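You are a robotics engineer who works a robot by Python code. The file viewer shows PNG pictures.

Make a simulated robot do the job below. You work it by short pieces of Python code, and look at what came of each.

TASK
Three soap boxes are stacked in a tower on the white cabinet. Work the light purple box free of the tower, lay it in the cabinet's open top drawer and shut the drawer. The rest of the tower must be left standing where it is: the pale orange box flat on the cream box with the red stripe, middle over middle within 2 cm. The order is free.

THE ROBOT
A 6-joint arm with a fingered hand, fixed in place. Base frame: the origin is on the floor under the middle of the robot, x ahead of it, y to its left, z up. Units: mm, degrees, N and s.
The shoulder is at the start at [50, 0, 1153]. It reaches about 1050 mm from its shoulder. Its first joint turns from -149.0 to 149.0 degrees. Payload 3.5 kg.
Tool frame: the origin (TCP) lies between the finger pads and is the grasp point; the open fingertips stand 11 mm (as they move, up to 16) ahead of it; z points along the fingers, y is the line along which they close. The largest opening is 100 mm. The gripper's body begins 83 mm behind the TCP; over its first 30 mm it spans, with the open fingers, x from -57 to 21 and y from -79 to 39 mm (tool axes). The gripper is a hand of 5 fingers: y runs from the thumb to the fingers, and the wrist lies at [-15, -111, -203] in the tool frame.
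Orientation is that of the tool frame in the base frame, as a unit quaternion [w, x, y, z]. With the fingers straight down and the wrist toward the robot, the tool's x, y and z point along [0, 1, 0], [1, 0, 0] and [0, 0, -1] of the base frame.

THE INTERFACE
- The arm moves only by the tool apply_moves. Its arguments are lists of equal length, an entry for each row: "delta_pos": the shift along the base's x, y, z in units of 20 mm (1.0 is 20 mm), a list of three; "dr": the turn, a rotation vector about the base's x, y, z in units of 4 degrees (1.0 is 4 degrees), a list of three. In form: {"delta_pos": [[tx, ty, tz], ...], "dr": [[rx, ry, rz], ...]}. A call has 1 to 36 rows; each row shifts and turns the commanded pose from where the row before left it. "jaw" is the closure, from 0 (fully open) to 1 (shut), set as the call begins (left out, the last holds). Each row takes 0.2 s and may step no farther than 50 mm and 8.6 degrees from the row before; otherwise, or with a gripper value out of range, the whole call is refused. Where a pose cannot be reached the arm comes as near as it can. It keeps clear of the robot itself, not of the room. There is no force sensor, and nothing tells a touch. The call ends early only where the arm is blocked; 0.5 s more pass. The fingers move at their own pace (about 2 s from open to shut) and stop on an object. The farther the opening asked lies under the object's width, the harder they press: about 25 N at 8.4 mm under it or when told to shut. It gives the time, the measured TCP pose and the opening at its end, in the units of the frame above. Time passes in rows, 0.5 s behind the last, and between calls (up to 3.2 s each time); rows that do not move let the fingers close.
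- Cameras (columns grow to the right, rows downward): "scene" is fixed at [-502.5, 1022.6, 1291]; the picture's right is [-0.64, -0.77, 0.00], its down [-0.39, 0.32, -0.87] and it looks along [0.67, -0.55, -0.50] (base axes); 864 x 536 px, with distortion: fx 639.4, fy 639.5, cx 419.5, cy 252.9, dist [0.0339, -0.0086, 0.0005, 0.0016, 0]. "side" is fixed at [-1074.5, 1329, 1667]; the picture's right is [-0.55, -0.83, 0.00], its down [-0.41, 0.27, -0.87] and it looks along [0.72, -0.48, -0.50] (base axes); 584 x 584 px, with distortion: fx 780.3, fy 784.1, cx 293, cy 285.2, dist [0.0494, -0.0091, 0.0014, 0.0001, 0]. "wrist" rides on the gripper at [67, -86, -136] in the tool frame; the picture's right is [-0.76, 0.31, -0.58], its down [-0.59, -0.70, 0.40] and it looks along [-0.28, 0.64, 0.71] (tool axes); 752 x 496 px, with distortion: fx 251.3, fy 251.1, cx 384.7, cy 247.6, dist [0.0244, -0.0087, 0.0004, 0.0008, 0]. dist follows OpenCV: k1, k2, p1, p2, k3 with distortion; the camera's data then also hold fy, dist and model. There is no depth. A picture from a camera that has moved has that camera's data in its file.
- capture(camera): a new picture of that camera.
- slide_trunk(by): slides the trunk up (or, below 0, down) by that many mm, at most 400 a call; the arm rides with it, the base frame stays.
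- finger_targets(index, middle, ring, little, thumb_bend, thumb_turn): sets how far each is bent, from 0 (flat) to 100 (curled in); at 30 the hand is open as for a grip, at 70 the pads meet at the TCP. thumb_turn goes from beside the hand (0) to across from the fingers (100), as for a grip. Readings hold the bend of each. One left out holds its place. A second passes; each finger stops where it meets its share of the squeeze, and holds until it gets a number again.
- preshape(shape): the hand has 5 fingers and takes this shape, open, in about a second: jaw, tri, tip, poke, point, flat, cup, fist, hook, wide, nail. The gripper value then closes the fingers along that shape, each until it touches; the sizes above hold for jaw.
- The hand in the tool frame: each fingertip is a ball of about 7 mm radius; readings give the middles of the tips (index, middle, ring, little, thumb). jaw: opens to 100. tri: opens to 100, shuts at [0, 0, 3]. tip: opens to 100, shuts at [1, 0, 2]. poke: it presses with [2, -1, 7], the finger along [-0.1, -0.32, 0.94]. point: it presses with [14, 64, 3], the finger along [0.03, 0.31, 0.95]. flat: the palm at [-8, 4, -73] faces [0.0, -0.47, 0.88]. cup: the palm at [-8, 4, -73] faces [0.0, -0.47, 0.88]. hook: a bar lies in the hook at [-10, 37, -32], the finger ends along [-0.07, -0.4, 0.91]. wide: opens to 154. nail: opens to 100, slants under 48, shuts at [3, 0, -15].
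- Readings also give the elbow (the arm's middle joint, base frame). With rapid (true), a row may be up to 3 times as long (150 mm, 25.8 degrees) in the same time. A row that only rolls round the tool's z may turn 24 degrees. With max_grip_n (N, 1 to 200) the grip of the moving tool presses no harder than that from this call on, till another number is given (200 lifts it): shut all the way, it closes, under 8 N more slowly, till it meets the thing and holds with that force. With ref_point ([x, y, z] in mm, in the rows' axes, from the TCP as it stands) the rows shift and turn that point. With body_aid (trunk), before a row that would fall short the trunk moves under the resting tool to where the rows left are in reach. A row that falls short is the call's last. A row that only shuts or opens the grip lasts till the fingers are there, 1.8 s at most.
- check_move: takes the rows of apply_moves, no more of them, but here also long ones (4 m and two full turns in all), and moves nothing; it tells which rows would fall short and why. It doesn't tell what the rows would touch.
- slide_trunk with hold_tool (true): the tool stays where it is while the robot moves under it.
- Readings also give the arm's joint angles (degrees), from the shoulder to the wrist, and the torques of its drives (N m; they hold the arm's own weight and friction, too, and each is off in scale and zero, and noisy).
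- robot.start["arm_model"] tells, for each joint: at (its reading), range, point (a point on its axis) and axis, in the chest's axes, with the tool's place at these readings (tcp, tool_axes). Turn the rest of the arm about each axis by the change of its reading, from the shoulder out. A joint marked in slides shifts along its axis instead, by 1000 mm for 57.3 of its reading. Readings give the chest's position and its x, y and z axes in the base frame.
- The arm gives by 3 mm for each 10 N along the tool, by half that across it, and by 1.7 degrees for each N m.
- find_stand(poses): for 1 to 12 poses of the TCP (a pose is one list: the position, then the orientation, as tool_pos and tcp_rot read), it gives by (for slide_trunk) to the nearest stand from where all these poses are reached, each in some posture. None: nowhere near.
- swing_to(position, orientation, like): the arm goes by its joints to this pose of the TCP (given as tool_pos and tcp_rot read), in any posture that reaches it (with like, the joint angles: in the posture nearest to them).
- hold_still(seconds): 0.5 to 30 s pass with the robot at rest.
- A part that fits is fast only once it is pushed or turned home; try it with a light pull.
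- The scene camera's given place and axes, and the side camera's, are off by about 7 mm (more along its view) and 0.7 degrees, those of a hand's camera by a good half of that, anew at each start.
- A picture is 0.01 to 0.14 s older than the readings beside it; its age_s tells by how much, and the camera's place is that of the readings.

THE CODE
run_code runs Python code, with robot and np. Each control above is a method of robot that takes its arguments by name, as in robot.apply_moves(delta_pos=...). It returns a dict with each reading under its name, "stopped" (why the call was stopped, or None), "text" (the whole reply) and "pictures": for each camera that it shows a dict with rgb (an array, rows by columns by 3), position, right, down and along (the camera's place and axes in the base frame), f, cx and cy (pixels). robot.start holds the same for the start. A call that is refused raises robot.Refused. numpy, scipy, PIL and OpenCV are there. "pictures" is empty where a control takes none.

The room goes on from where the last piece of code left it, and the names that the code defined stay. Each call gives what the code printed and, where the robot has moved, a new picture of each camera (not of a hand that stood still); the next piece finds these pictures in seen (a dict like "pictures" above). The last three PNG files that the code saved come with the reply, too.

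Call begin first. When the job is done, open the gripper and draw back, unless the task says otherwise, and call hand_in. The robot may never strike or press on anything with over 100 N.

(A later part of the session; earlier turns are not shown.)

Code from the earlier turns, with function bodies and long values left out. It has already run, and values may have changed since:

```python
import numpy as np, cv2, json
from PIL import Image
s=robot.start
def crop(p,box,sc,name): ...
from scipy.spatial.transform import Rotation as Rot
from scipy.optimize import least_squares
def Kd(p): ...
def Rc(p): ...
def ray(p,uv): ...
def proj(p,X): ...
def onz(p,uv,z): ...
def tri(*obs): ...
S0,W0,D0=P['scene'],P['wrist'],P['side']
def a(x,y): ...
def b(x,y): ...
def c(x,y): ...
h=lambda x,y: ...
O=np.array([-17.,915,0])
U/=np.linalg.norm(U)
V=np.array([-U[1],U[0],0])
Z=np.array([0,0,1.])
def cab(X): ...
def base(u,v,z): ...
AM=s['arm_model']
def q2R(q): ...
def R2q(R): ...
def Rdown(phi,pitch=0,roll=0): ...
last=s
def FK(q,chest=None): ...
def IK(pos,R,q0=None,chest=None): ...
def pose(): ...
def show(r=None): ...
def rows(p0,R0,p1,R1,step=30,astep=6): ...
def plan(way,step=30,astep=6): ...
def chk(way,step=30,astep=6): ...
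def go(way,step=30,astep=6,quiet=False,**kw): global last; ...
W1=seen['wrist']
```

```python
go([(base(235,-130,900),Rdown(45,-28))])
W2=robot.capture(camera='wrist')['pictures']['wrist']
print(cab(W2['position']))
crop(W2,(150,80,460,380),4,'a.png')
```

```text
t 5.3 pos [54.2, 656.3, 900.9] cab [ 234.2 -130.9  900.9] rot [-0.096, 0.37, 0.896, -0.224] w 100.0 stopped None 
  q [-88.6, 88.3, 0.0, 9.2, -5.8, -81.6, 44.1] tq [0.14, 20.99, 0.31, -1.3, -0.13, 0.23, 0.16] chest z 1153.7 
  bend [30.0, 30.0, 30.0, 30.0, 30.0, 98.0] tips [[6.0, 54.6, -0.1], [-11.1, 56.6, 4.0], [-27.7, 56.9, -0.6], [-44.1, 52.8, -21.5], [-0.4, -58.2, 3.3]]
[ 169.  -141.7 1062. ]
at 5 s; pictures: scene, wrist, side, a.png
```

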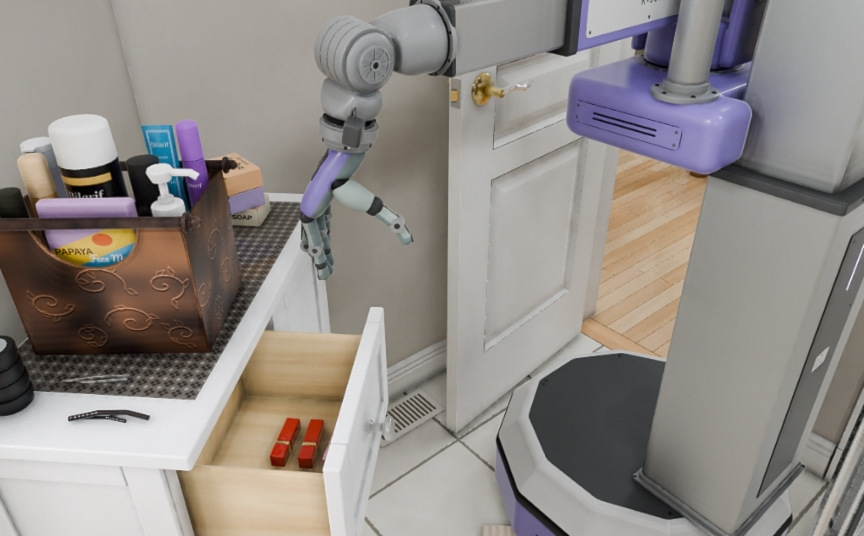

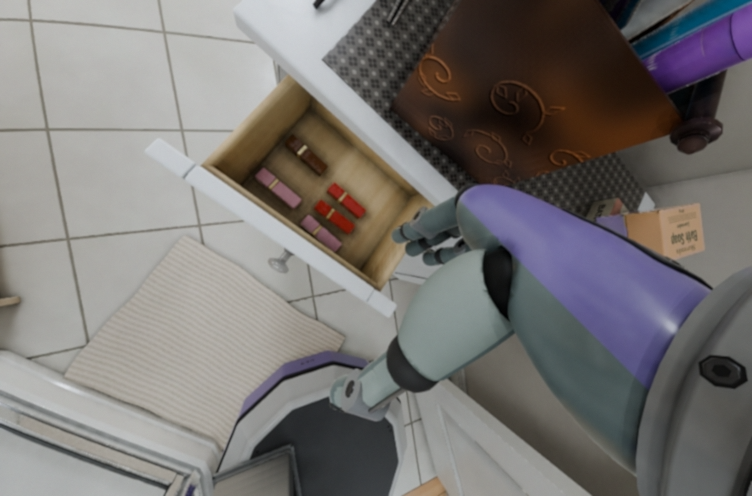

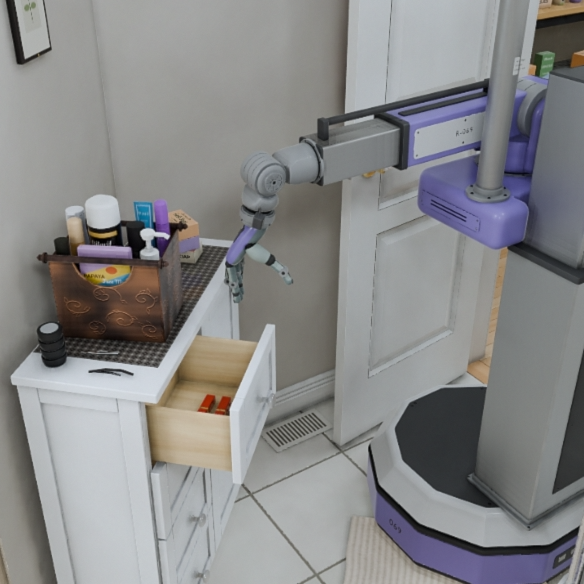

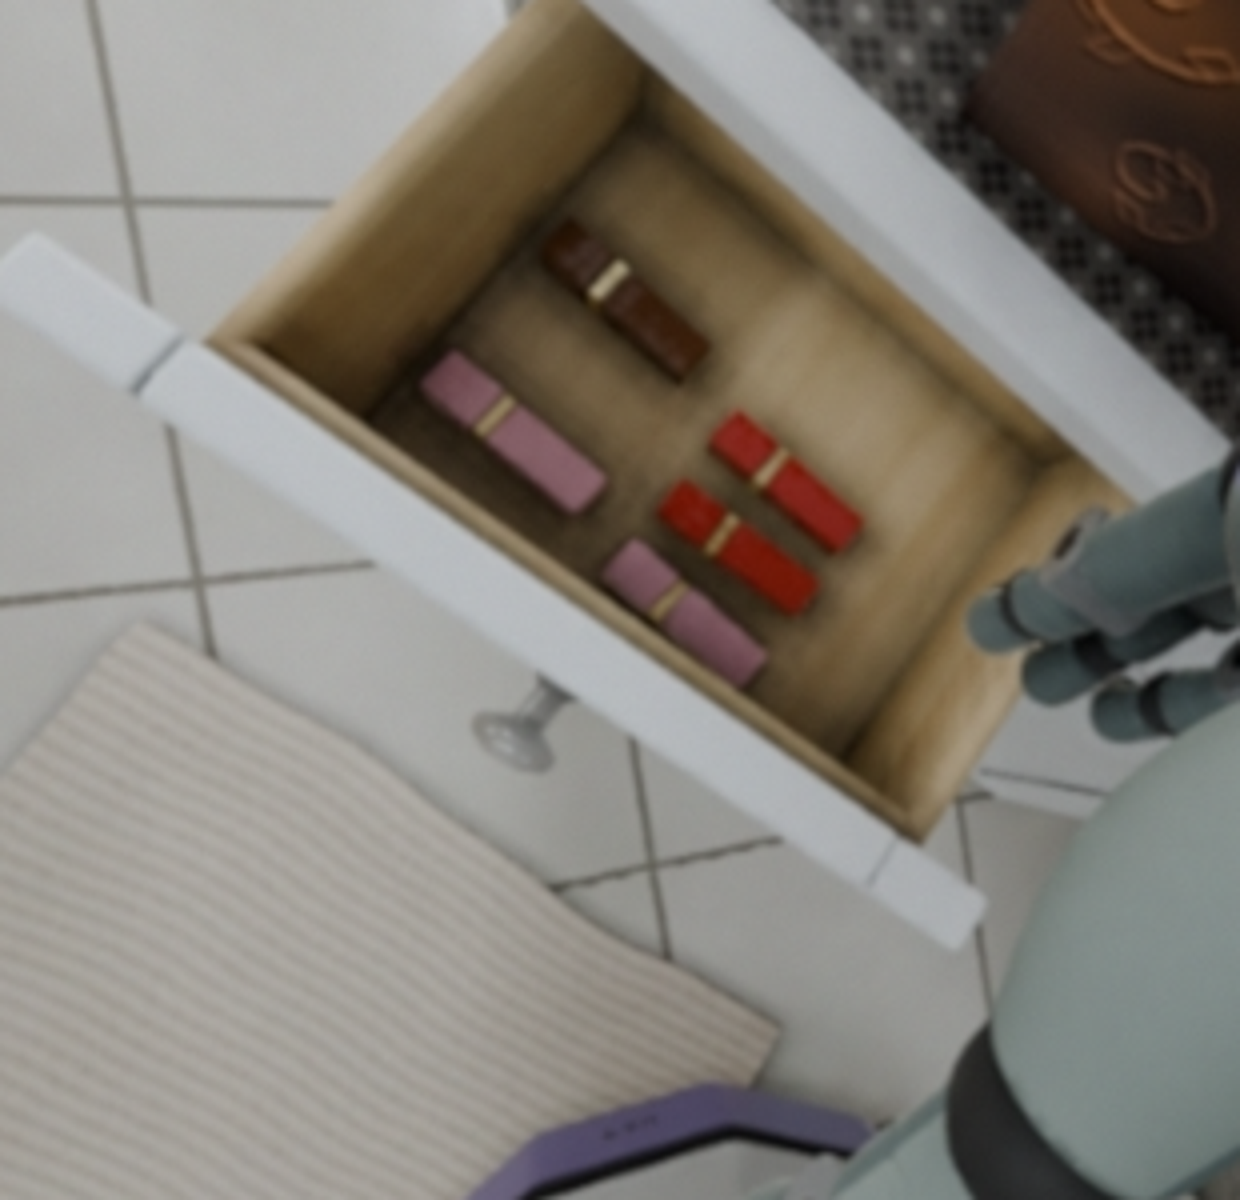

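```python
f1=lambda x,y:(150+x/4-.4,130+y/4-.4)
f2=lambda x,y:(150+x/4-.4,80+y/4-.4)
def T(n,*obs):
    X,e=tri(*obs); print(n,'cab',cab(X),e); return X
T('floor back far',(W1,f1(833,590)),(W2,f2(1040,465)),(S0,h(490,790)))
T('floor back near',(W1,f1(487,348)),(W2,f2(640,115)),(W0,h(243,208)))
T('floor back far w0',(W0,h(520,260)),(W2,f2(1040,465)),(S0,h(490,790)))
T('front top near outer',(W1,f1(35,492)),(W2,f2(-22,283)),(W0,h(135,250)))
T('front top near inner',(W1,f1(80,450)),(W2,f2(35,232)))
T('front top far inner',(W2,f2(985,897)),(S0,h(747,616)),(W0,h(618,318)))
T('front top far outer',(W2,f2(958,950)),(S0,h(766,617)),(W0,h(622,330)))
T('rim far front',(W2,f2(922,838)),(S0,h(722,672)))
T('rim near front',(W2,f2(210,340)),(W1,f1(203,512)))
T('knob',(W2,f2(511,742)),(W1,f1(418,883)),(W0,h(437,396)))
T('red1 band',(W2,f2(772,467)),(W1,f1(612,618)),(S0,h(567,886)))
T('red2 band',(W2,f2(724,533)),(W1,f1(575,675)),(S0,h(619,888)))
T('brown band',(W2,f2(610,280)),(W1,f1(466,474)))
T('pink band',(W2,f2(496,416)),(W1,f1(370,587)))
T('cab corner near',(W2,(233.5,10)),(W1,f1(368,118)),(W0,h(84,25)))
T('mat corner near',(W2,(322.5,59)),(W1,f1(612,227)),(W0,h(263,55)),(S0,h(390,798)))
T('basket near bottom',(W2,f2(968,112)),(W1,f1(800,335)),(S0,h(418,703)))
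T('finial far',(W2,(690,143)),(S0,h(470,328)))
```

```text
floor back far cab [277.8  70.4 630.3] [2.0, 4.5, 6.5]
floor back near cab [ 51.   75.9 621.3] [1.7, 1.0, 0.8]
floor back far w0 cab [279.5  70.3 631.6] [5.2, 4.3, 7.5]
front top near outer cab [  22.1 -139.3  785.6] [2.5, 1.5, 2.5]
front top near inner cab [  17.  -122.   771.8] [0.8, 0.8]
front top far inner cab [ 303.3 -124.7  781.2] [5.7, 6.5, 1.0]
front top far outer cab [ 303.4 -139.8  782.1] [3.6, 4.9, 1.8]
rim far front cab [ 292.  -112.9  739.6] [0.9, 0.9]
rim near front cab [  48.9 -116.3  758.5] [1.5, 1.5]
knob cab [ 167.1 -162.5  692.8] [0.4, 2.0, 2.2]
red1 band cab [180.9 -18.7 639.1] [5.5, 0.1, 5.4]
red2 band cab [181.5 -53.5 640. ] [4.8, 1.4, 6.1]
brown band cab [ 85.6   7.1 629.7] [1.3, 1.3]
pink band cab [ 89.  -68.5 645.2] [0.0, 0.0]
cab corner near cab [  1.1   7.9 802.8] [0.2, 1.3, 1.2]
mat corner near cab [ 79.8  29.9 806.9] [3.1, 2.1, 1.8, 3.7]
basket near bottom cab [159.2  45.8 808.6] [3.2, 1.1, 4.2]
finial far cab [305.3  36.9 987.7] [1.0, 1.0]
at 5 s; pictures: none, as the robot has not moved
```

```python
views={'W0':W0,'W1':W1,'W2':W2}
def snap(n):
    robot.hold_still(seconds=0.5)
    p=robot.capture(camera='wrist')['pictures']['wrist']; views[n]=p; print(n,'cam',cab(p['position'])); return p
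chk([(base(400,-100,960),Rdown(45,-10)),(base(540,-40,960),Rdown(45,0))])
go([(base(400,-100,960),Rdown(45,-10))]); W3=snap('W3')
go([(base(560,-30,940),Rdown(45,0))]); W4=snap('W4')
Image.fromarray(W3['rgb']).save('a.png')
```

```text
12 rows: would fall short: row 10, 11, 12 (row 10: joint 3 at its end (1 is at the shoulder); short by 26.0 mm and 2.0 degrees; the last pose is in reach with the trunk moved by -150.0 mm; with body_aid the robot looks for a place from which the rows are in reach)
fingertips at the last pose, as now bent (base frame): [[369.0, 546.0, 960.0], [383.0, 535.0, 957.0], [395.0, 523.0, 961.0], [402.0, 509.0, 981.0], [293.0, 462.0, 957.0]]
t 7.0 pos [193.4, 560.5, 959.2] cab [400.2 -99.  959.2] rot [-0.032, 0.384, 0.919, -0.081] w 100.0 stopped None 
  q [-78.5, 93.1, 0.0, 1.5, -15.7, -70.8, 36.1] tq [0.85, 17.29, 0.32, 0.47, -0.27, 0.38, 0.06] chest z 1153.7 
  bend [30.0, 30.0, 30.0, 30.0, 30.0, 98.0] tips [[6.0, 54.6, -0.1], [-11.1, 56.6, 4.0], [-27.7, 56.9, -0.6], [-44.1, 52.8, -21.5], [-0.4, -58.2, 3.3]]
W3 cam [ 332.4 -159.4 1108.4]
t 8.8 pos [268.2, 532.2, 950.4] cab [472.8 -65.6 950.4] rot [-0.016, 0.384, 0.922, -0.044] w 100.0 stopped None 
  q [-70.2, 91.4, 0.0, 0.2, -14.8, -63.3, 28.8] tq [0.09, 16.79, 0.79, -0.12, -0.29, 0.55, 0.14] chest z 1152.8 
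  bend [30.0, 30.0, 30.0, 30.0, 30.0, 98.0] tips [[6.0, 54.6, -0.1], [-11.1, 56.6, 4.0], [-27.7, 56.9, -0.6], [-44.1, 52.8, -21.5], [-0.4, -58.2, 3.3]]
W4 cam [ 405.2 -138.7 1093.4]
at 9 s; pictures: scene, wrist, side, a.png
```

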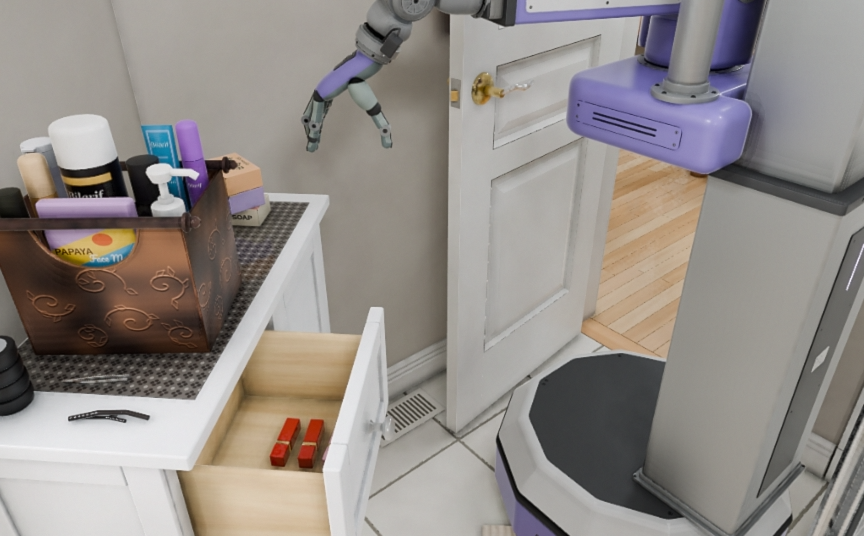

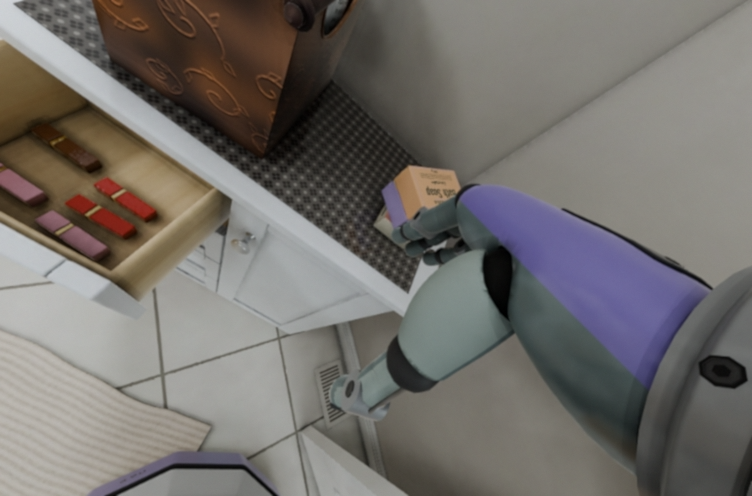

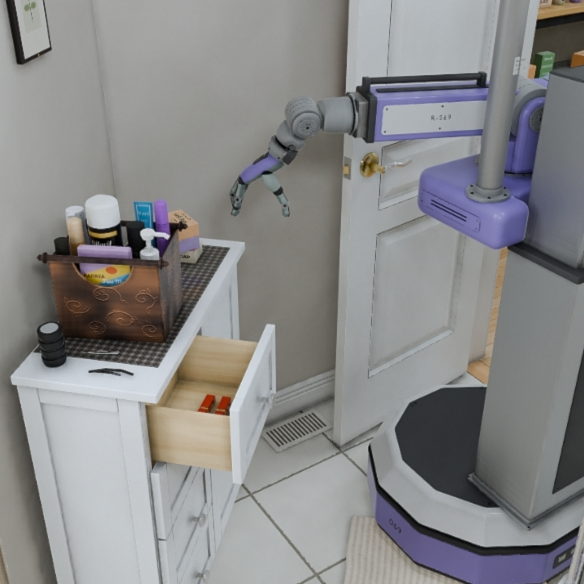

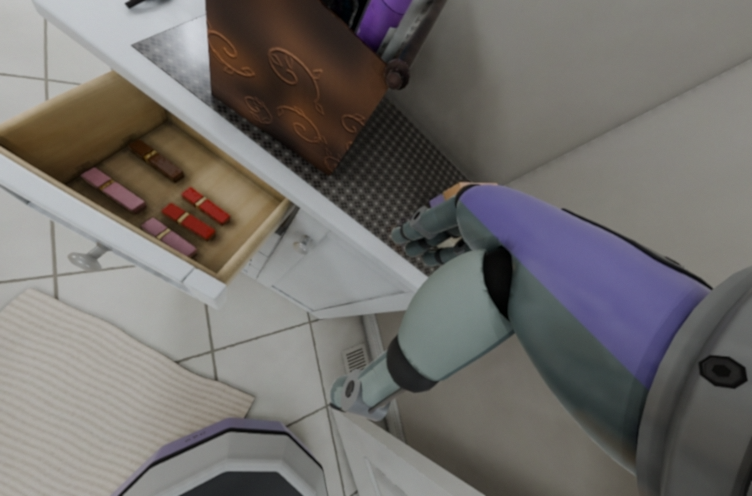

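```python
chk([(base(480,0,1000),Rdown(45,-10)),(base(590,70,1000),Rdown(45,-15))])
go([(base(480,0,1000),Rdown(45,-10)),(base(590,70,1000),Rdown(45,-15))]); W5=snap('W5')
```

```text
8 rows: every row is in reach
fingertips at the last pose, as now bent (base frame): [[480.0, 586.0, 987.0], [493.0, 574.0, 982.0], [505.0, 563.0, 986.0], [517.0, 553.0, 1007.0], [407.0, 503.0, 1013.0]]
t 11.9 pos [447.4, 544.2, 1001.8] cab [ 590.1   70.4 1001.8] rot [-0.051, 0.38, 0.916, -0.119] w 100.0 stopped None 
  q [-53.2, 96.9, 0.0, 7.9, -3.0, -74.9, 8.4] tq [-0.16, 21.59, 1.27, 2.75, -0.03, 0.46, 0.14] chest z 1152.8 
  bend [30.0, 30.0, 30.0, 30.0, 30.0, 98.0] tips [[6.0, 54.6, -0.1], [-11.1, 56.6, 4.0], [-27.7, 56.9, -0.6], [-44.1, 52.8, -21.5], [-0.4, -58.2, 3.3]]
W5 cam [ 523.3   22.  1153.8]
at 12 s; pictures: scene, wrist, side
```

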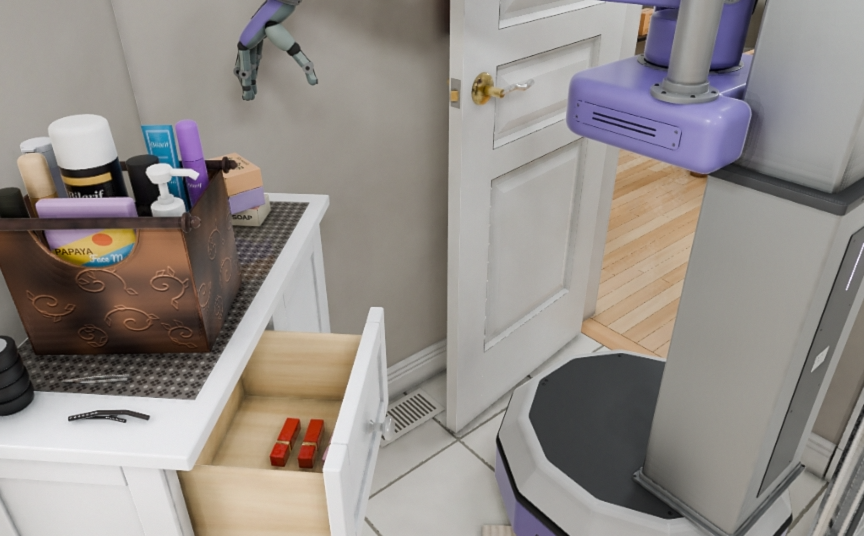

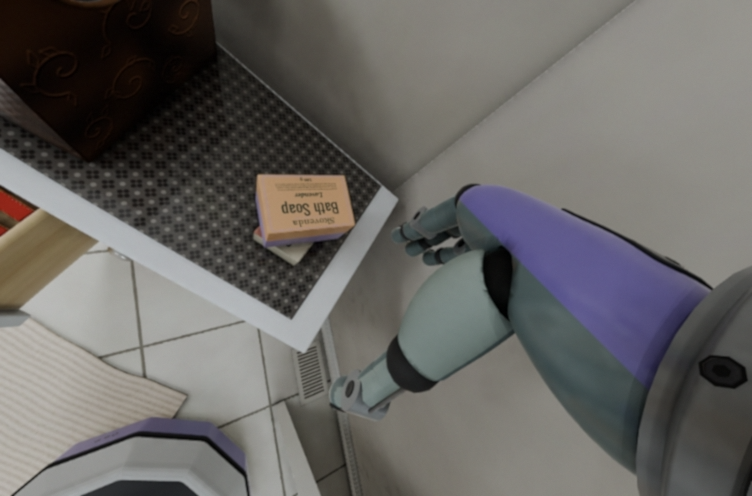

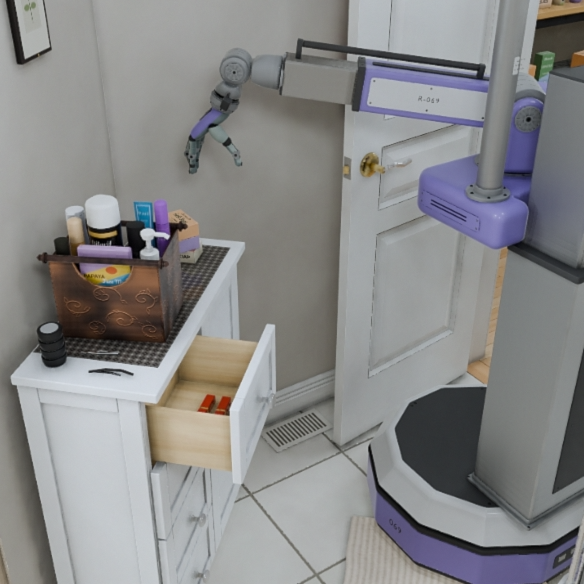

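```python
chk([(base(600,50,945),Rdown(50,-5))])
go([(base(600,50,945),Rdown(50,-5))]); W6=snap('W6')
crop(W5,(230,150,410,290),6,'a.png')
```

```text
3 rows: every row is in reach
fingertips at the last pose, as now bent (base frame): [[470.0, 568.0, 939.0], [484.0, 559.0, 935.0], [497.0, 548.0, 939.0], [507.0, 537.0, 961.0], [402.0, 478.0, 946.0]]
t 13.4 pos [438.2, 521.8, 944.7] cab [599.6  48.1 944.7] rot [-0.015, 0.34, 0.939, -0.042] w 100.0 stopped None 
  q [-52.2, 90.5, 0.0, 4.4, -1.2, -58.5, 2.4] tq [0.25, 20.03, 0.28, -0.97, -0.04, 0.58, 0.1] chest z 1152.8 
  bend [30.0, 30.0, 30.0, 30.0, 30.0, 98.0] tips [[6.0, 54.6, -0.1], [-11.1, 56.6, 4.0], [-27.7, 56.9, -0.6], [-44.1, 52.8, -21.5], [-0.4, -58.2, 3.3]]
W6 cam [ 539.4  -30.9 1088.4]
at 14 s; pictures: scene, wrist, side, a.png
```

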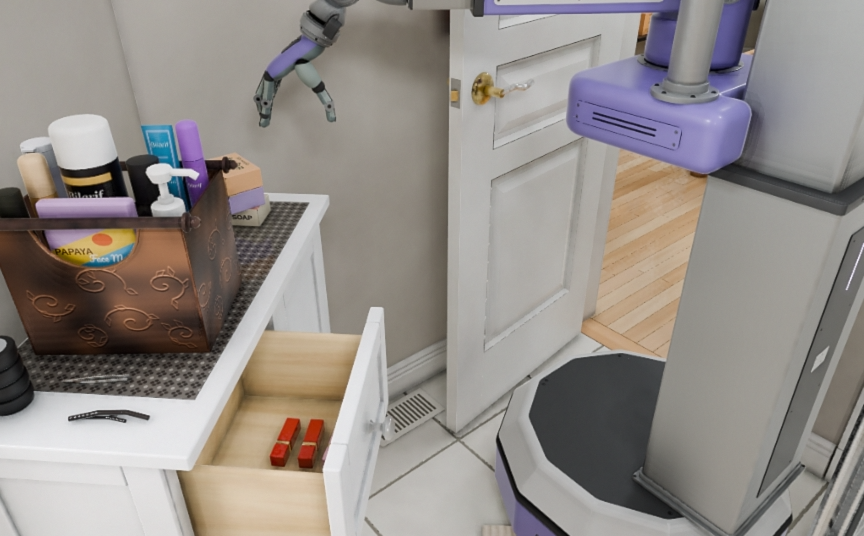

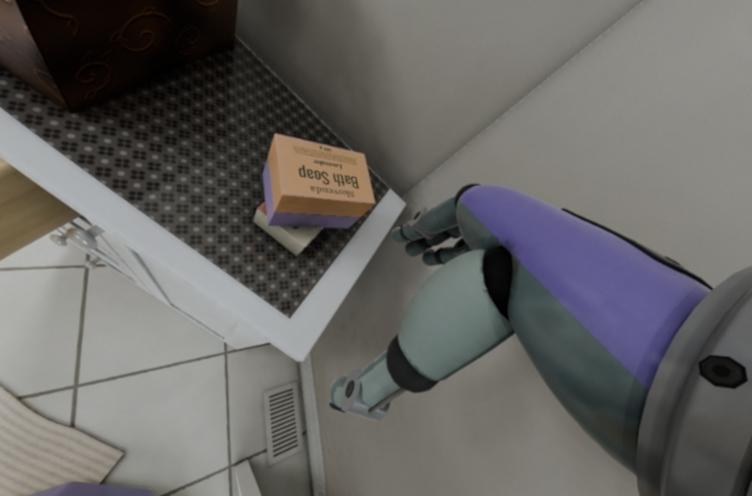

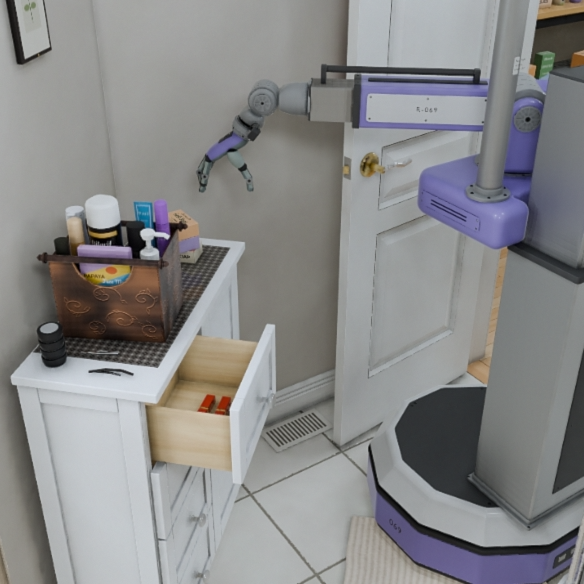

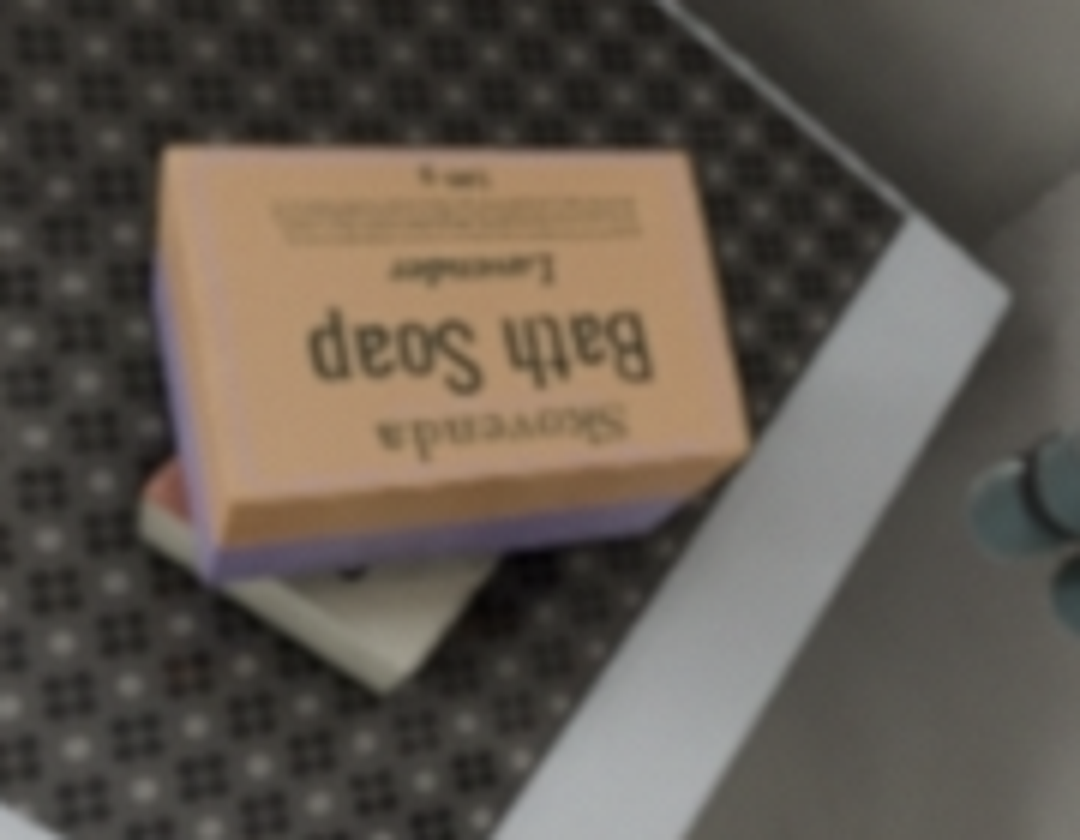

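```python
crop(W6,(240,120,420,270),6,'a.png')
w=[((450,570,975),Rdown(60,-5)),((500,660,965),Rdown(90,-10))]
chk(w); go(w); W7=snap('W7')
Image.fromarray(W7['rgb']).save('b.png')
w=[((470,600,975),Rdown(50,-5)),((440,580,960),Rdown(5,-5))]
chk(w); go(w); W8=snap('W8')
```

```text
8 rows: every row is in reach
fingertips at the last pose, as now bent (base frame): [[495.0, 715.0, 955.0], [512.0, 716.0, 951.0], [529.0, 717.0, 954.0], [544.0, 716.0, 976.0], [501.0, 603.0, 971.0]]
t 16.0 pos [500.8, 660.9, 964.0] cab [544.5 190.3 964. ] rot [-0.002, 0.001, 0.996, -0.087] w 100.0 stopped None 
  q [-51.3, 92.4, 0.0, 15.3, 17.6, -71.5, -41.0] tq [0.6, 25.5, 0.83, 0.8, 0.4, 0.46, 0.14] chest z 1153.0 
  bend [30.0, 30.0, 30.0, 30.0, 30.0, 98.0] tips [[6.0, 54.6, -0.1], [-11.1, 56.6, 4.0], [-27.7, 56.9, -0.6], [-44.1, 52.8, -21.5], [-0.4, -58.2, 3.3]]
W7 cam [ 542.   100.4 1112.4]
15 rows: every row is in reach
fingertips at the last pose, as now bent (base frame): [[494.0, 590.0, 956.0], [497.0, 574.0, 951.0], [499.0, 557.0, 955.0], [498.0, 542.0, 977.0], [382.0, 575.0, 962.0]]
t 19.9 pos [437.6, 580.6, 960.7] cab [557.3  89.  960.7] rot [-0.03, 0.675, 0.737, -0.031] w 100.0 stopped None 
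  q [-61.8, 91.9, 0.0, 8.5, -27.4, -74.6, 60.1] tq [0.95, 21.23, 0.88, 0.72, -0.54, 0.32, 0.07] chest z 1153.0 
  bend [30.0, 30.0, 30.0, 30.0, 30.0, 98.0] tips [[6.0, 54.6, -0.1], [-11.1, 56.6, 4.0], [-27.7, 56.9, -0.6], [-44.1, 52.8, -21.5], [-0.4, -58.2, 3.3]]
W8 cam [ 459.7   76.3 1103. ]
at 20 s; pictures: scene, wrist, side, a.png, b.png
```

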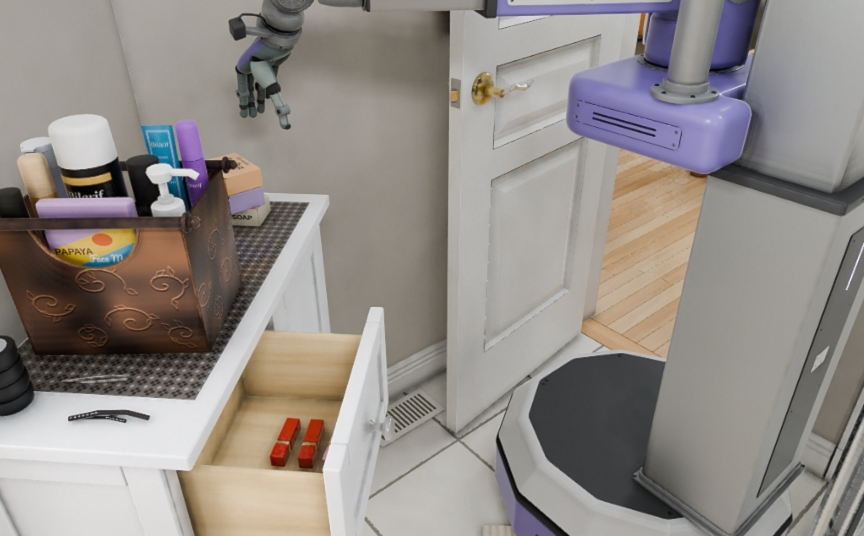

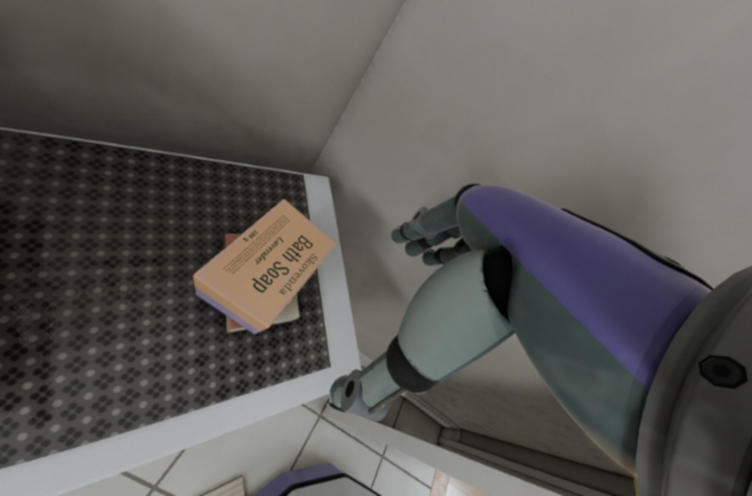

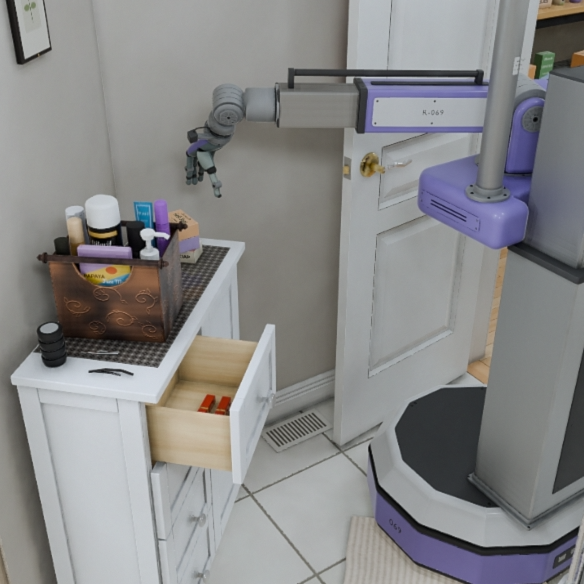

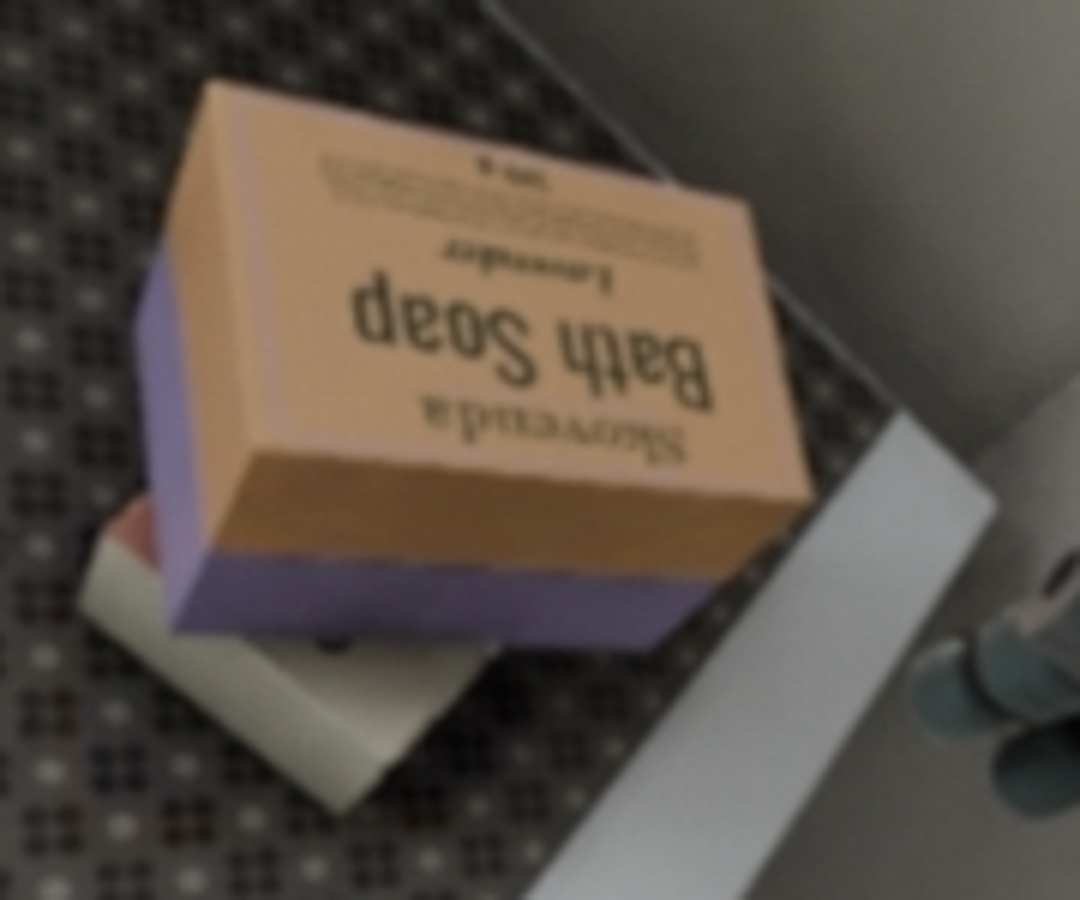

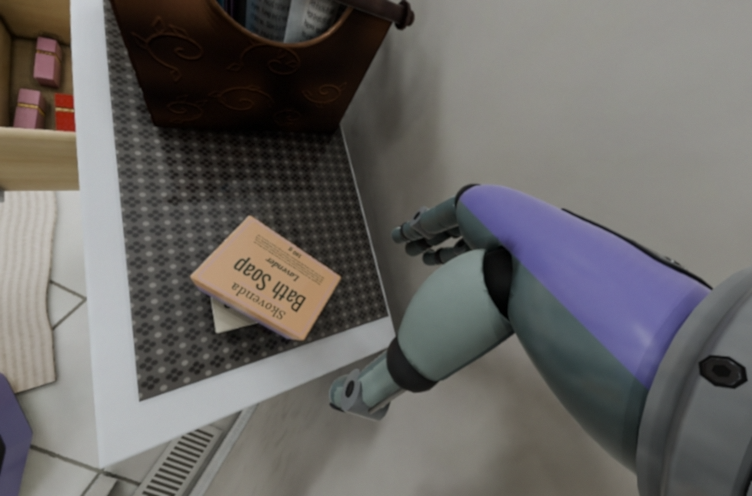

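```python
crop(W7,(180,200,360,360),6,'a.png')
crop(W8,(180,185,360,345),6,'b.png')
```

```text
at 20 s; pictures: a.png, b.png
```

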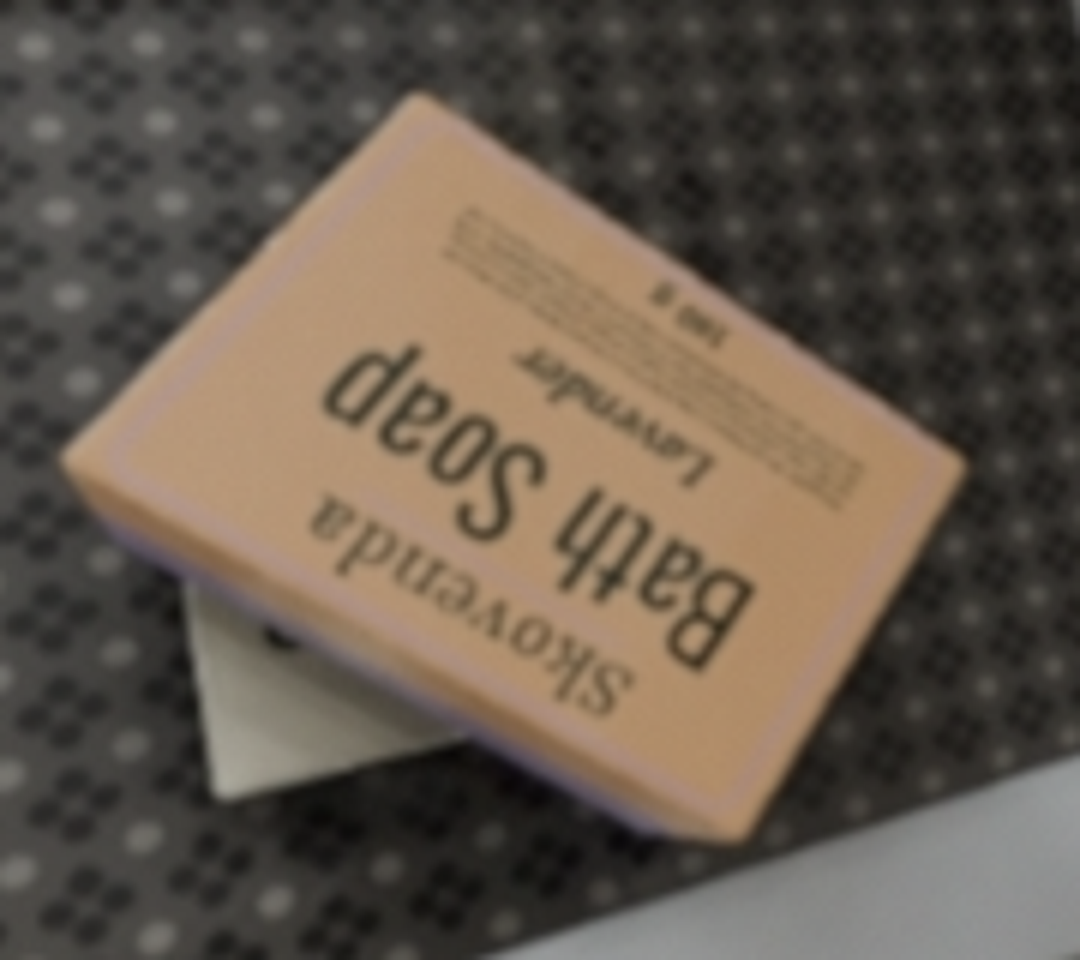

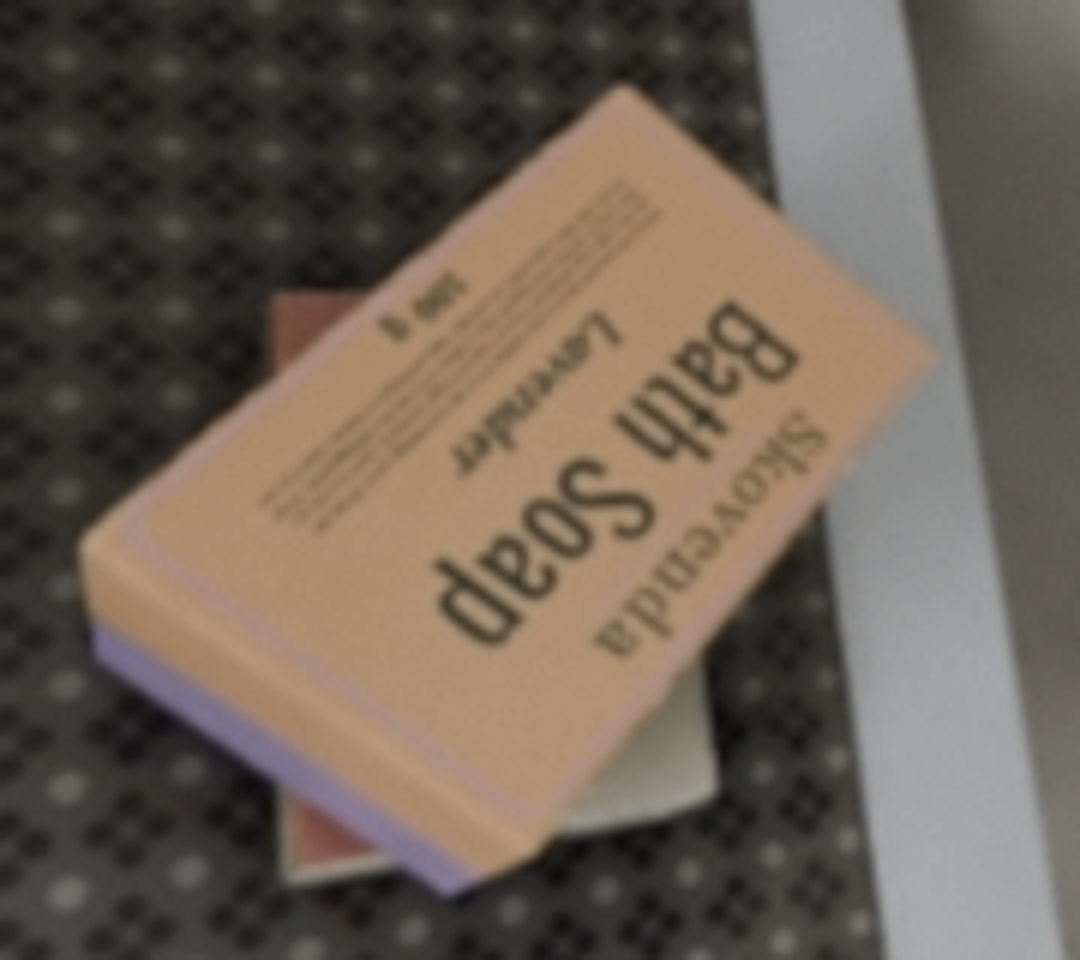

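```python
def cr(x0,y0,sc): return lambda x,y:(x0+x/sc-.5,y0+y/sc-.5)
g5=cr(230,150,6);g6=cr(240,120,6);g7=cr(180,200,6);g8=cr(180,185,6)
views['S']=S0;views['D']=D0
OBS={
'oA':dict(W5=g5(166,146),W6=g6(212,80),W7=g7(418,88),W8=g8(78,545),S=a(245,338),W0=b(398,210)),
'oB':dict(W5=g5(688,151),W6=g6(748,201),W7=g7(970,463),W8=g8(624,82),W0=b(500,152)),
'oC':dict(W5=g5(751,450),W6=g6(812,500),W7=g7(738,846),W8=g8(940,353),S=a(315,158),W0=b(648,318),D=c(243,153)),
'oD':dict(W5=g5(231,503),W6=g6(257,450),W7=g7(60,461),W8=g8(540,851),S=a(490,268),W0=b(555,388),D=c(387,265)),
'pbD':dict(W6=g6(172,632),W5=g5(213,585),W8=g8(452,898),S=a(524,517),W0=b(437,580)),
'obD':dict(W6=g6(212,552),W5=g5(221,548),W8=g8(482,877),S=a(508,394),W0=b(498,488)),
'pbC':dict(W6=g6(655,648),W5=g5(648,530),W7=g7(645,835)),
'pbA':dict(W6=g6(135,325),W8=g8(97,660),W0=b(278,422),S=a(292,592)),
'obA':dict(W6=g6(165,240),W8=g8(93,620),W0=b(335,330),S=a(272,466)),
'ctFL':dict(W5=g5(145,492),W6=g6(103,533),W8=g8(292,868),S=a(472,556)),
'ctFR':dict(W5=g5(405,672),W6=g6(375,768),W7=g7(222,802),W8=g8(720,790),S=a(552,452)),
'ctBL':dict(W8=g8(272,293),W0=b(295,322)),
'cbFL':dict(W6=g6(78,603),W5=g5(140,535),W8=g8(285,885),S=a(492,672),W0=b(322,635),D=c(362,587)),
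'cbFR':dict(W6=g6(340,815),W5=g5(386,694),S=a(568,552),W0=b(476,695),D=c(422,490)),
'matFF':dict(W5=(292,320),W6=(290,319),W7=(139,401),W8=(331,367),S=a(836,508),D=c(642,463),W0=h(793,236)),
'matBF':dict(W5=g5(912,215),W6=g6(902,412),W7=(388,316),W8=(303,174)),
'matFN':dict(W2=(322.5,59),W1=f1(612,227),W0=h(263,55),S=h(390,798),W3=(131,46),D=h(316,735)),
'dfloorBF':dict(W1=f1(833,590),W2=f2(1040,465),S=h(490,790),W0=h(520,260)),
'dfloorBN':dict(W1=f1(487,348),W2=f2(640,115),W0=h(243,208),W3=(166,119)),
'dfrontNO':dict(W1=f1(35,492),W2=f2(-22,283),W0=h(135,250)),
'dfrontFI':dict(W2=f2(985,897),S=h(747,616),W0=h(618,318),D=h(533,649)),
'dfrontFO':dict(W2=f2(958,950),S=h(766,617),W0=h(622,330),D=h(550,650)),
'rimNF':dict(W2=f2(210,340),W1=f1(203,512)),
'knob':dict(W2=f2(511,742),W1=f1(418,883),W0=h(437,396),W3=(84,262)),
'red1':dict(W2=f2(772,467),W1=f1(612,618),S=h(567,886),W3=(200,200),W4=(117,192)),
'red2':dict(W2=f2(724,533),W1=f1(575,675),S=h(619,888),W3=(183,217),W4=(91,210)),
'brown':dict(W2=f2(610,280),W1=f1(466,474),W3=(150,154),W4=(58,140)),
'basketNB':dict(W2=f2(968,112),W1=f1(800,335),S=h(418,703),W0=h(403,87),D=h(330,685)),
'basketFB':dict(W0=h(592,143),W3=(331,173),W4=(262,156),W5=(88,161),W6=(71,111),W7=(155,126)),
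'basketFBb':dict(W4=(333,80),W5=(217,55),W6=(234,48),W7=(334,133)),
'finial':dict(W2=(690,143),S=h(466,328),W3=(396,79),W4=(297,14),D=h(368,452)),
}
def corr(p,d):
    q=dict(p); R=Rc(p); dR=Rot.from_rotvec(np.radians(d[3:])).as_matrix()
    q['position']=np.array(p['position'])+R.T@d[:3]; R2=dR@R; q['right'],q['down'],q['along']=R2; return q
names=list(OBS)
def cams(x): return {k:corr(p,x[0:6] if k[0]=='W' else x[6:12] if k[0]=='S' else x[12:18]) for k,p in views.items()}
X0=np.array([tri(*[(views[k],uv) for k,uv in OBS[n].items()])[0] for n in names])
def res(x,detail=False):
    C=cams(x);X=x[18:].reshape(-1,3);r=[]
    for i,n in enumerate(names):
        e={k:proj(C[k],X[i])[0]-uv for k,uv in OBS[n].items()}
        if detail: print(n,X[i],'cab',cab(X[i]),{k:round(float(np.linalg.norm(v)),1) for k,v in e.items()})
        r+=[v/0.7 for v in e.values()]
    return np.r_[np.concatenate(r),x[:18]/np.array([3,3,3,.4,.4,.4]+[6,6,10,.6,.6,.6]*2)]
sol=least_squares(res,np.r_[np.zeros(18),X0.ravel()],loss='soft_l1',x_scale='jac')
CAL=sol.x[:18].copy(); print(np.round(CAL,2).tolist()); _=res(sol.x,True)
PT={n:sol.x[18:].reshape(-1,3)[i] for i,n in enumerate(names)}
```

```text
[0.31, 0.86, 6.33, 0.26, 0.3, 0.1, -1.29, 5.38, 5.72, 0.0, 0.44, -0.25, -0.68, -0.76, 5.09, 0.27, 0.09, 0.21]
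oA [396.3 680.3 894.8] cab [457.3 129.5 894.8] {'W5': 0.8, 'W6': 0.4, 'W7': 0.5, 'W8': 0.2, 'S': 0.7, 'W0': 0.8}
oB [486.3 680.6 895. ] cab [520.2 193.8 895. ] {'W5': 0.6, 'W6': 0.4, 'W7': 0.2, 'W8': 0.4, 'W0': 0.1}
oC [486.  620.7 894.9] cab [562.7 151.5 894.9] {'W5': 0.3, 'W6': 0.6, 'W7': 0.8, 'W8': 0.2, 'S': 0.6, 'W0': 0.1, 'D': 0.4}
oD [396.8 620.6 894.6] cab [500.1  88.  894.6] {'W5': 0.2, 'W6': 0.9, 'W7': 0.5, 'W8': 1.4, 'S': 0.4, 'W0': 0.5, 'D': 0.3}
pbD [396.5 620.7 832.3] cab [499.8  87.9 832.3] {'W6': 0.3, 'W5': 1.6, 'W8': 0.6, 'S': 0.6, 'W0': 0.4}
obD [396.7 620.9 863. ] cab [499.8  88.2 863. ] {'W6': 0.2, 'W5': 1.0, 'W8': 0.7, 'S': 0.2, 'W0': 0.6}
pbC [486.  620.2 833. ] cab [563.1 151.2 833. ] {'W6': 0.2, 'W5': 0.2, 'W7': 0.1}
pbA [395.8 679.8 832. ] cab [457.2 128.9 832. ] {'W6': 0.4, 'W8': 0.4, 'W0': 0.5, 'S': 0.2}
obA [395.7 678.8 861.5] cab [457.9 128.  861.5] {'W6': 1.9, 'W8': 0.3, 'W0': 0.2, 'S': 0.8}
ctFL [388.3 640.3 830. ] cab [480.2  95.7 830. ] {'W5': 1.1, 'W6': 0.8, 'W8': 0.5, 'S': 0.7}
ctFR [431.1 597.5 828.9] cab [540.7  96.2 828.9] {'W5': 0.7, 'W6': 2.9, 'W7': 0.4, 'W8': 0.9, 'S': 0.5}
ctBL [451.6 703.  832.4] cab [480.  184.9 832.4] {'W8': 0.2, 'W0': 0.6}
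cbFL [388.3 639.6 800.5] cab [480.7  95.2 800.5] {'W6': 0.9, 'W5': 0.8, 'W8': 0.4, 'S': 0.5, 'W0': 0.3, 'D': 0.4}
cbFR [429.8 597.  802.1] cab [540.1  95.  802.1] {'W6': 0.7, 'W5': 0.8, 'S': 0.4, 'W0': 0.4, 'D': 0.1}
matFF [416.3 529.5 798.3] cab [578.8  37.9 798.3] {'W5': 0.9, 'W6': 1.4, 'W7': 1.1, 'W8': 0.7, 'S': 0.3, 'D': 0.3, 'W0': 0.6}
matBF [594.1 707.6 799.6] cab [576.8 289.6 799.6] {'W5': 0.4, 'W6': 0.2, 'W7': 0.5, 'W8': 0.4}
matFN [ 64.3 881.5 798. ] cab [ 80.9  34.3 798. ] {'W2': 0.3, 'W1': 1.4, 'W0': 1.7, 'S': 0.6, 'W3': 0.1, 'D': 0.2}
dfloorBF [235.5 767.7 617.8] cab [282.1  76.4 617.8] {'W1': 0.1, 'W2': 0.3, 'S': 0.3, 'W0': 2.3}
dfloorBN [ 71.8 929.1 617.2] cab [ 52.3  73.1 617.2] {'W1': 1.5, 'W2': 0.4, 'W0': 0.7, 'W3': 2.0}
dfrontNO [-99.2 800.4 778. ] cab [  23.9 -139.   778. ] {'W1': 0.9, 'W2': 0.7, 'W0': 3.9}
dfrontFI [113.4 611.5 770.8] cab [ 307.6 -120.2  770.8] {'W2': 0.5, 'S': 1.4, 'W0': 0.6, 'D': 0.7}
dfrontFO [101.9 600.2 772.1] cab [ 307.7 -136.3  772.1] {'W2': 1.2, 'S': 0.6, 'W0': 0.7, 'D': 0.3}
rimNF [-63.9 794.8 754.9] cab [  52.7 -117.8  754.9] {'W2': 0.8, 'W1': 3.0}
knob [-13.7 680.1 685.9] cab [ 169.7 -162.6  685.9] {'W2': 1.1, 'W1': 1.1, 'W0': 2.1, 'W3': 0.4}
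red1 [100.  775.6 632.4] cab [181.4 -14.5 632.4] {'W2': 0.7, 'W1': 1.9, 'S': 0.4, 'W3': 1.5, 'W4': 1.0}
red2 [ 75.3 749.4 632.8] cab [182.7 -50.5 632.8] {'W2': 0.6, 'W1': 0.5, 'S': 0.3, 'W3': 1.2, 'W4': 0.7}
brown [ 47.5 854.8 630.9] cab [ 88.1   3.7 630.9] {'W2': 0.3, 'W1': 0.6, 'W3': 1.0, 'W4': 0.1}
basketNB [132.8 836.1 798.3] cab [161.3  51.3 798.3] {'W2': 0.2, 'W1': 0.6, 'S': 0.3, 'W0': 0.7, 'D': 0.4}
basketFB [253.6 738.2 801. ] cab [315.9  68.6 801. ] {'W0': 0.7, 'W3': 2.5, 'W4': 0.4, 'W5': 1.0, 'W6': 2.5, 'W7': 0.9}
basketFBb [384.9 889.8 807.1] cab [300.1 268.5 807.1] {'W4': 2.4, 'W5': 0.5, 'W6': 4.5, 'W7': 1.3}
finial [245.4 724.6 975.4] cab [319.8  53.2 975.4] {'W2': 1.2, 'S': 0.6, 'W3': 2.4, 'W4': 0.6, 'D': 0.2}
at 20 s; pictures: none, as the robot has not moved
```

```python
def C(p):
    pos=np.array(p['position'])
    d=CAL[6:12] if p['rgb'].shape[1]==864 else CAL[12:18] if p['rgb'].shape[1]==584 else CAL[0:6]
    return corr(p,d)
def ortho(p,z,ur,vr,sc=4,grid=20,name=None):
    p=C(p); us=np.arange(ur[0],ur[1],1/sc); vs=np.arange(vr[1],vr[0],-1/sc)
    UU,VV=np.meshgrid(us,vs); X=O+UU[...,None]*U+VV[...,None]*V+z*Z
    cc=(X.reshape(-1,3)-p['position'])@Rc(p).T; K,d=Kd(p)
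    x=cc[:,0]/cc[:,2];y=cc[:,1]/cc[:,2];r2=x*x+y*y;k=1+d[0]*r2+d[1]*r2*r2
    xd=x*k+2*d[2]*x*y+d[3]*(r2+2*x*x); yd=y*k+d[2]*(r2+2*y*y)+2*d[3]*x*y
    mx=(K[0,0]*xd+K[0,2]).reshape(UU.shape).astype('f4'); my=(K[1,1]*yd+K[1,2]).reshape(UU.shape).astype('f4')
    im=cv2.remap(p['rgb'],mx,my,cv2.INTER_CUBIC)
    if grid:
        ov=im.copy()
        for u in range(int(np.ceil(ur[0]/grid)*grid),ur[1],grid):
            x=int((u-ur[0])*sc); cv2.line(ov,(x,0),(x,im.shape[0]),(0,255,255),1)
        for v in range(int(np.ceil(vr[0]/grid)*grid),vr[1],grid):
            y=int((vr[1]-v)*sc); cv2.line(ov,(0,y),(im.shape[1],y),(0,255,255),1)
        im=cv2.addWeighted(im,.7,ov,.3,0)
        for u in range(int(np.ceil(ur[0]/grid)*grid),ur[1],grid): cv2.putText(im,str(u),(int((u-ur[0])*sc)+2,12),0,.42,(0,0,255),1)
        for v in range(int(np.ceil(vr[0]/grid)*grid),vr[1],grid): cv2.putText(im,str(v),(2,int((vr[1]-v)*sc)-2),0,.42,(0,0,255),1)
    if name: Image.fromarray(im).save(name)
    return im
ortho(W2,637,(20,320),(-150,110),name='a.png')
ortho(W2,617,(20,320),(-150,110),name='b.png')
Image.fromarray(np.vstack([ortho(W2,799,(-20,340),(-30,60),3),ortho(W3,799,(-20,340),(-30,60),3),ortho(W2,772,(-20,340),(-180,-90),3),ortho(W2,755,(-20,340),(-180,-90),3)])).save('c.png')
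```

```text
at 20 s; pictures: a.png, b.png, c.png
```

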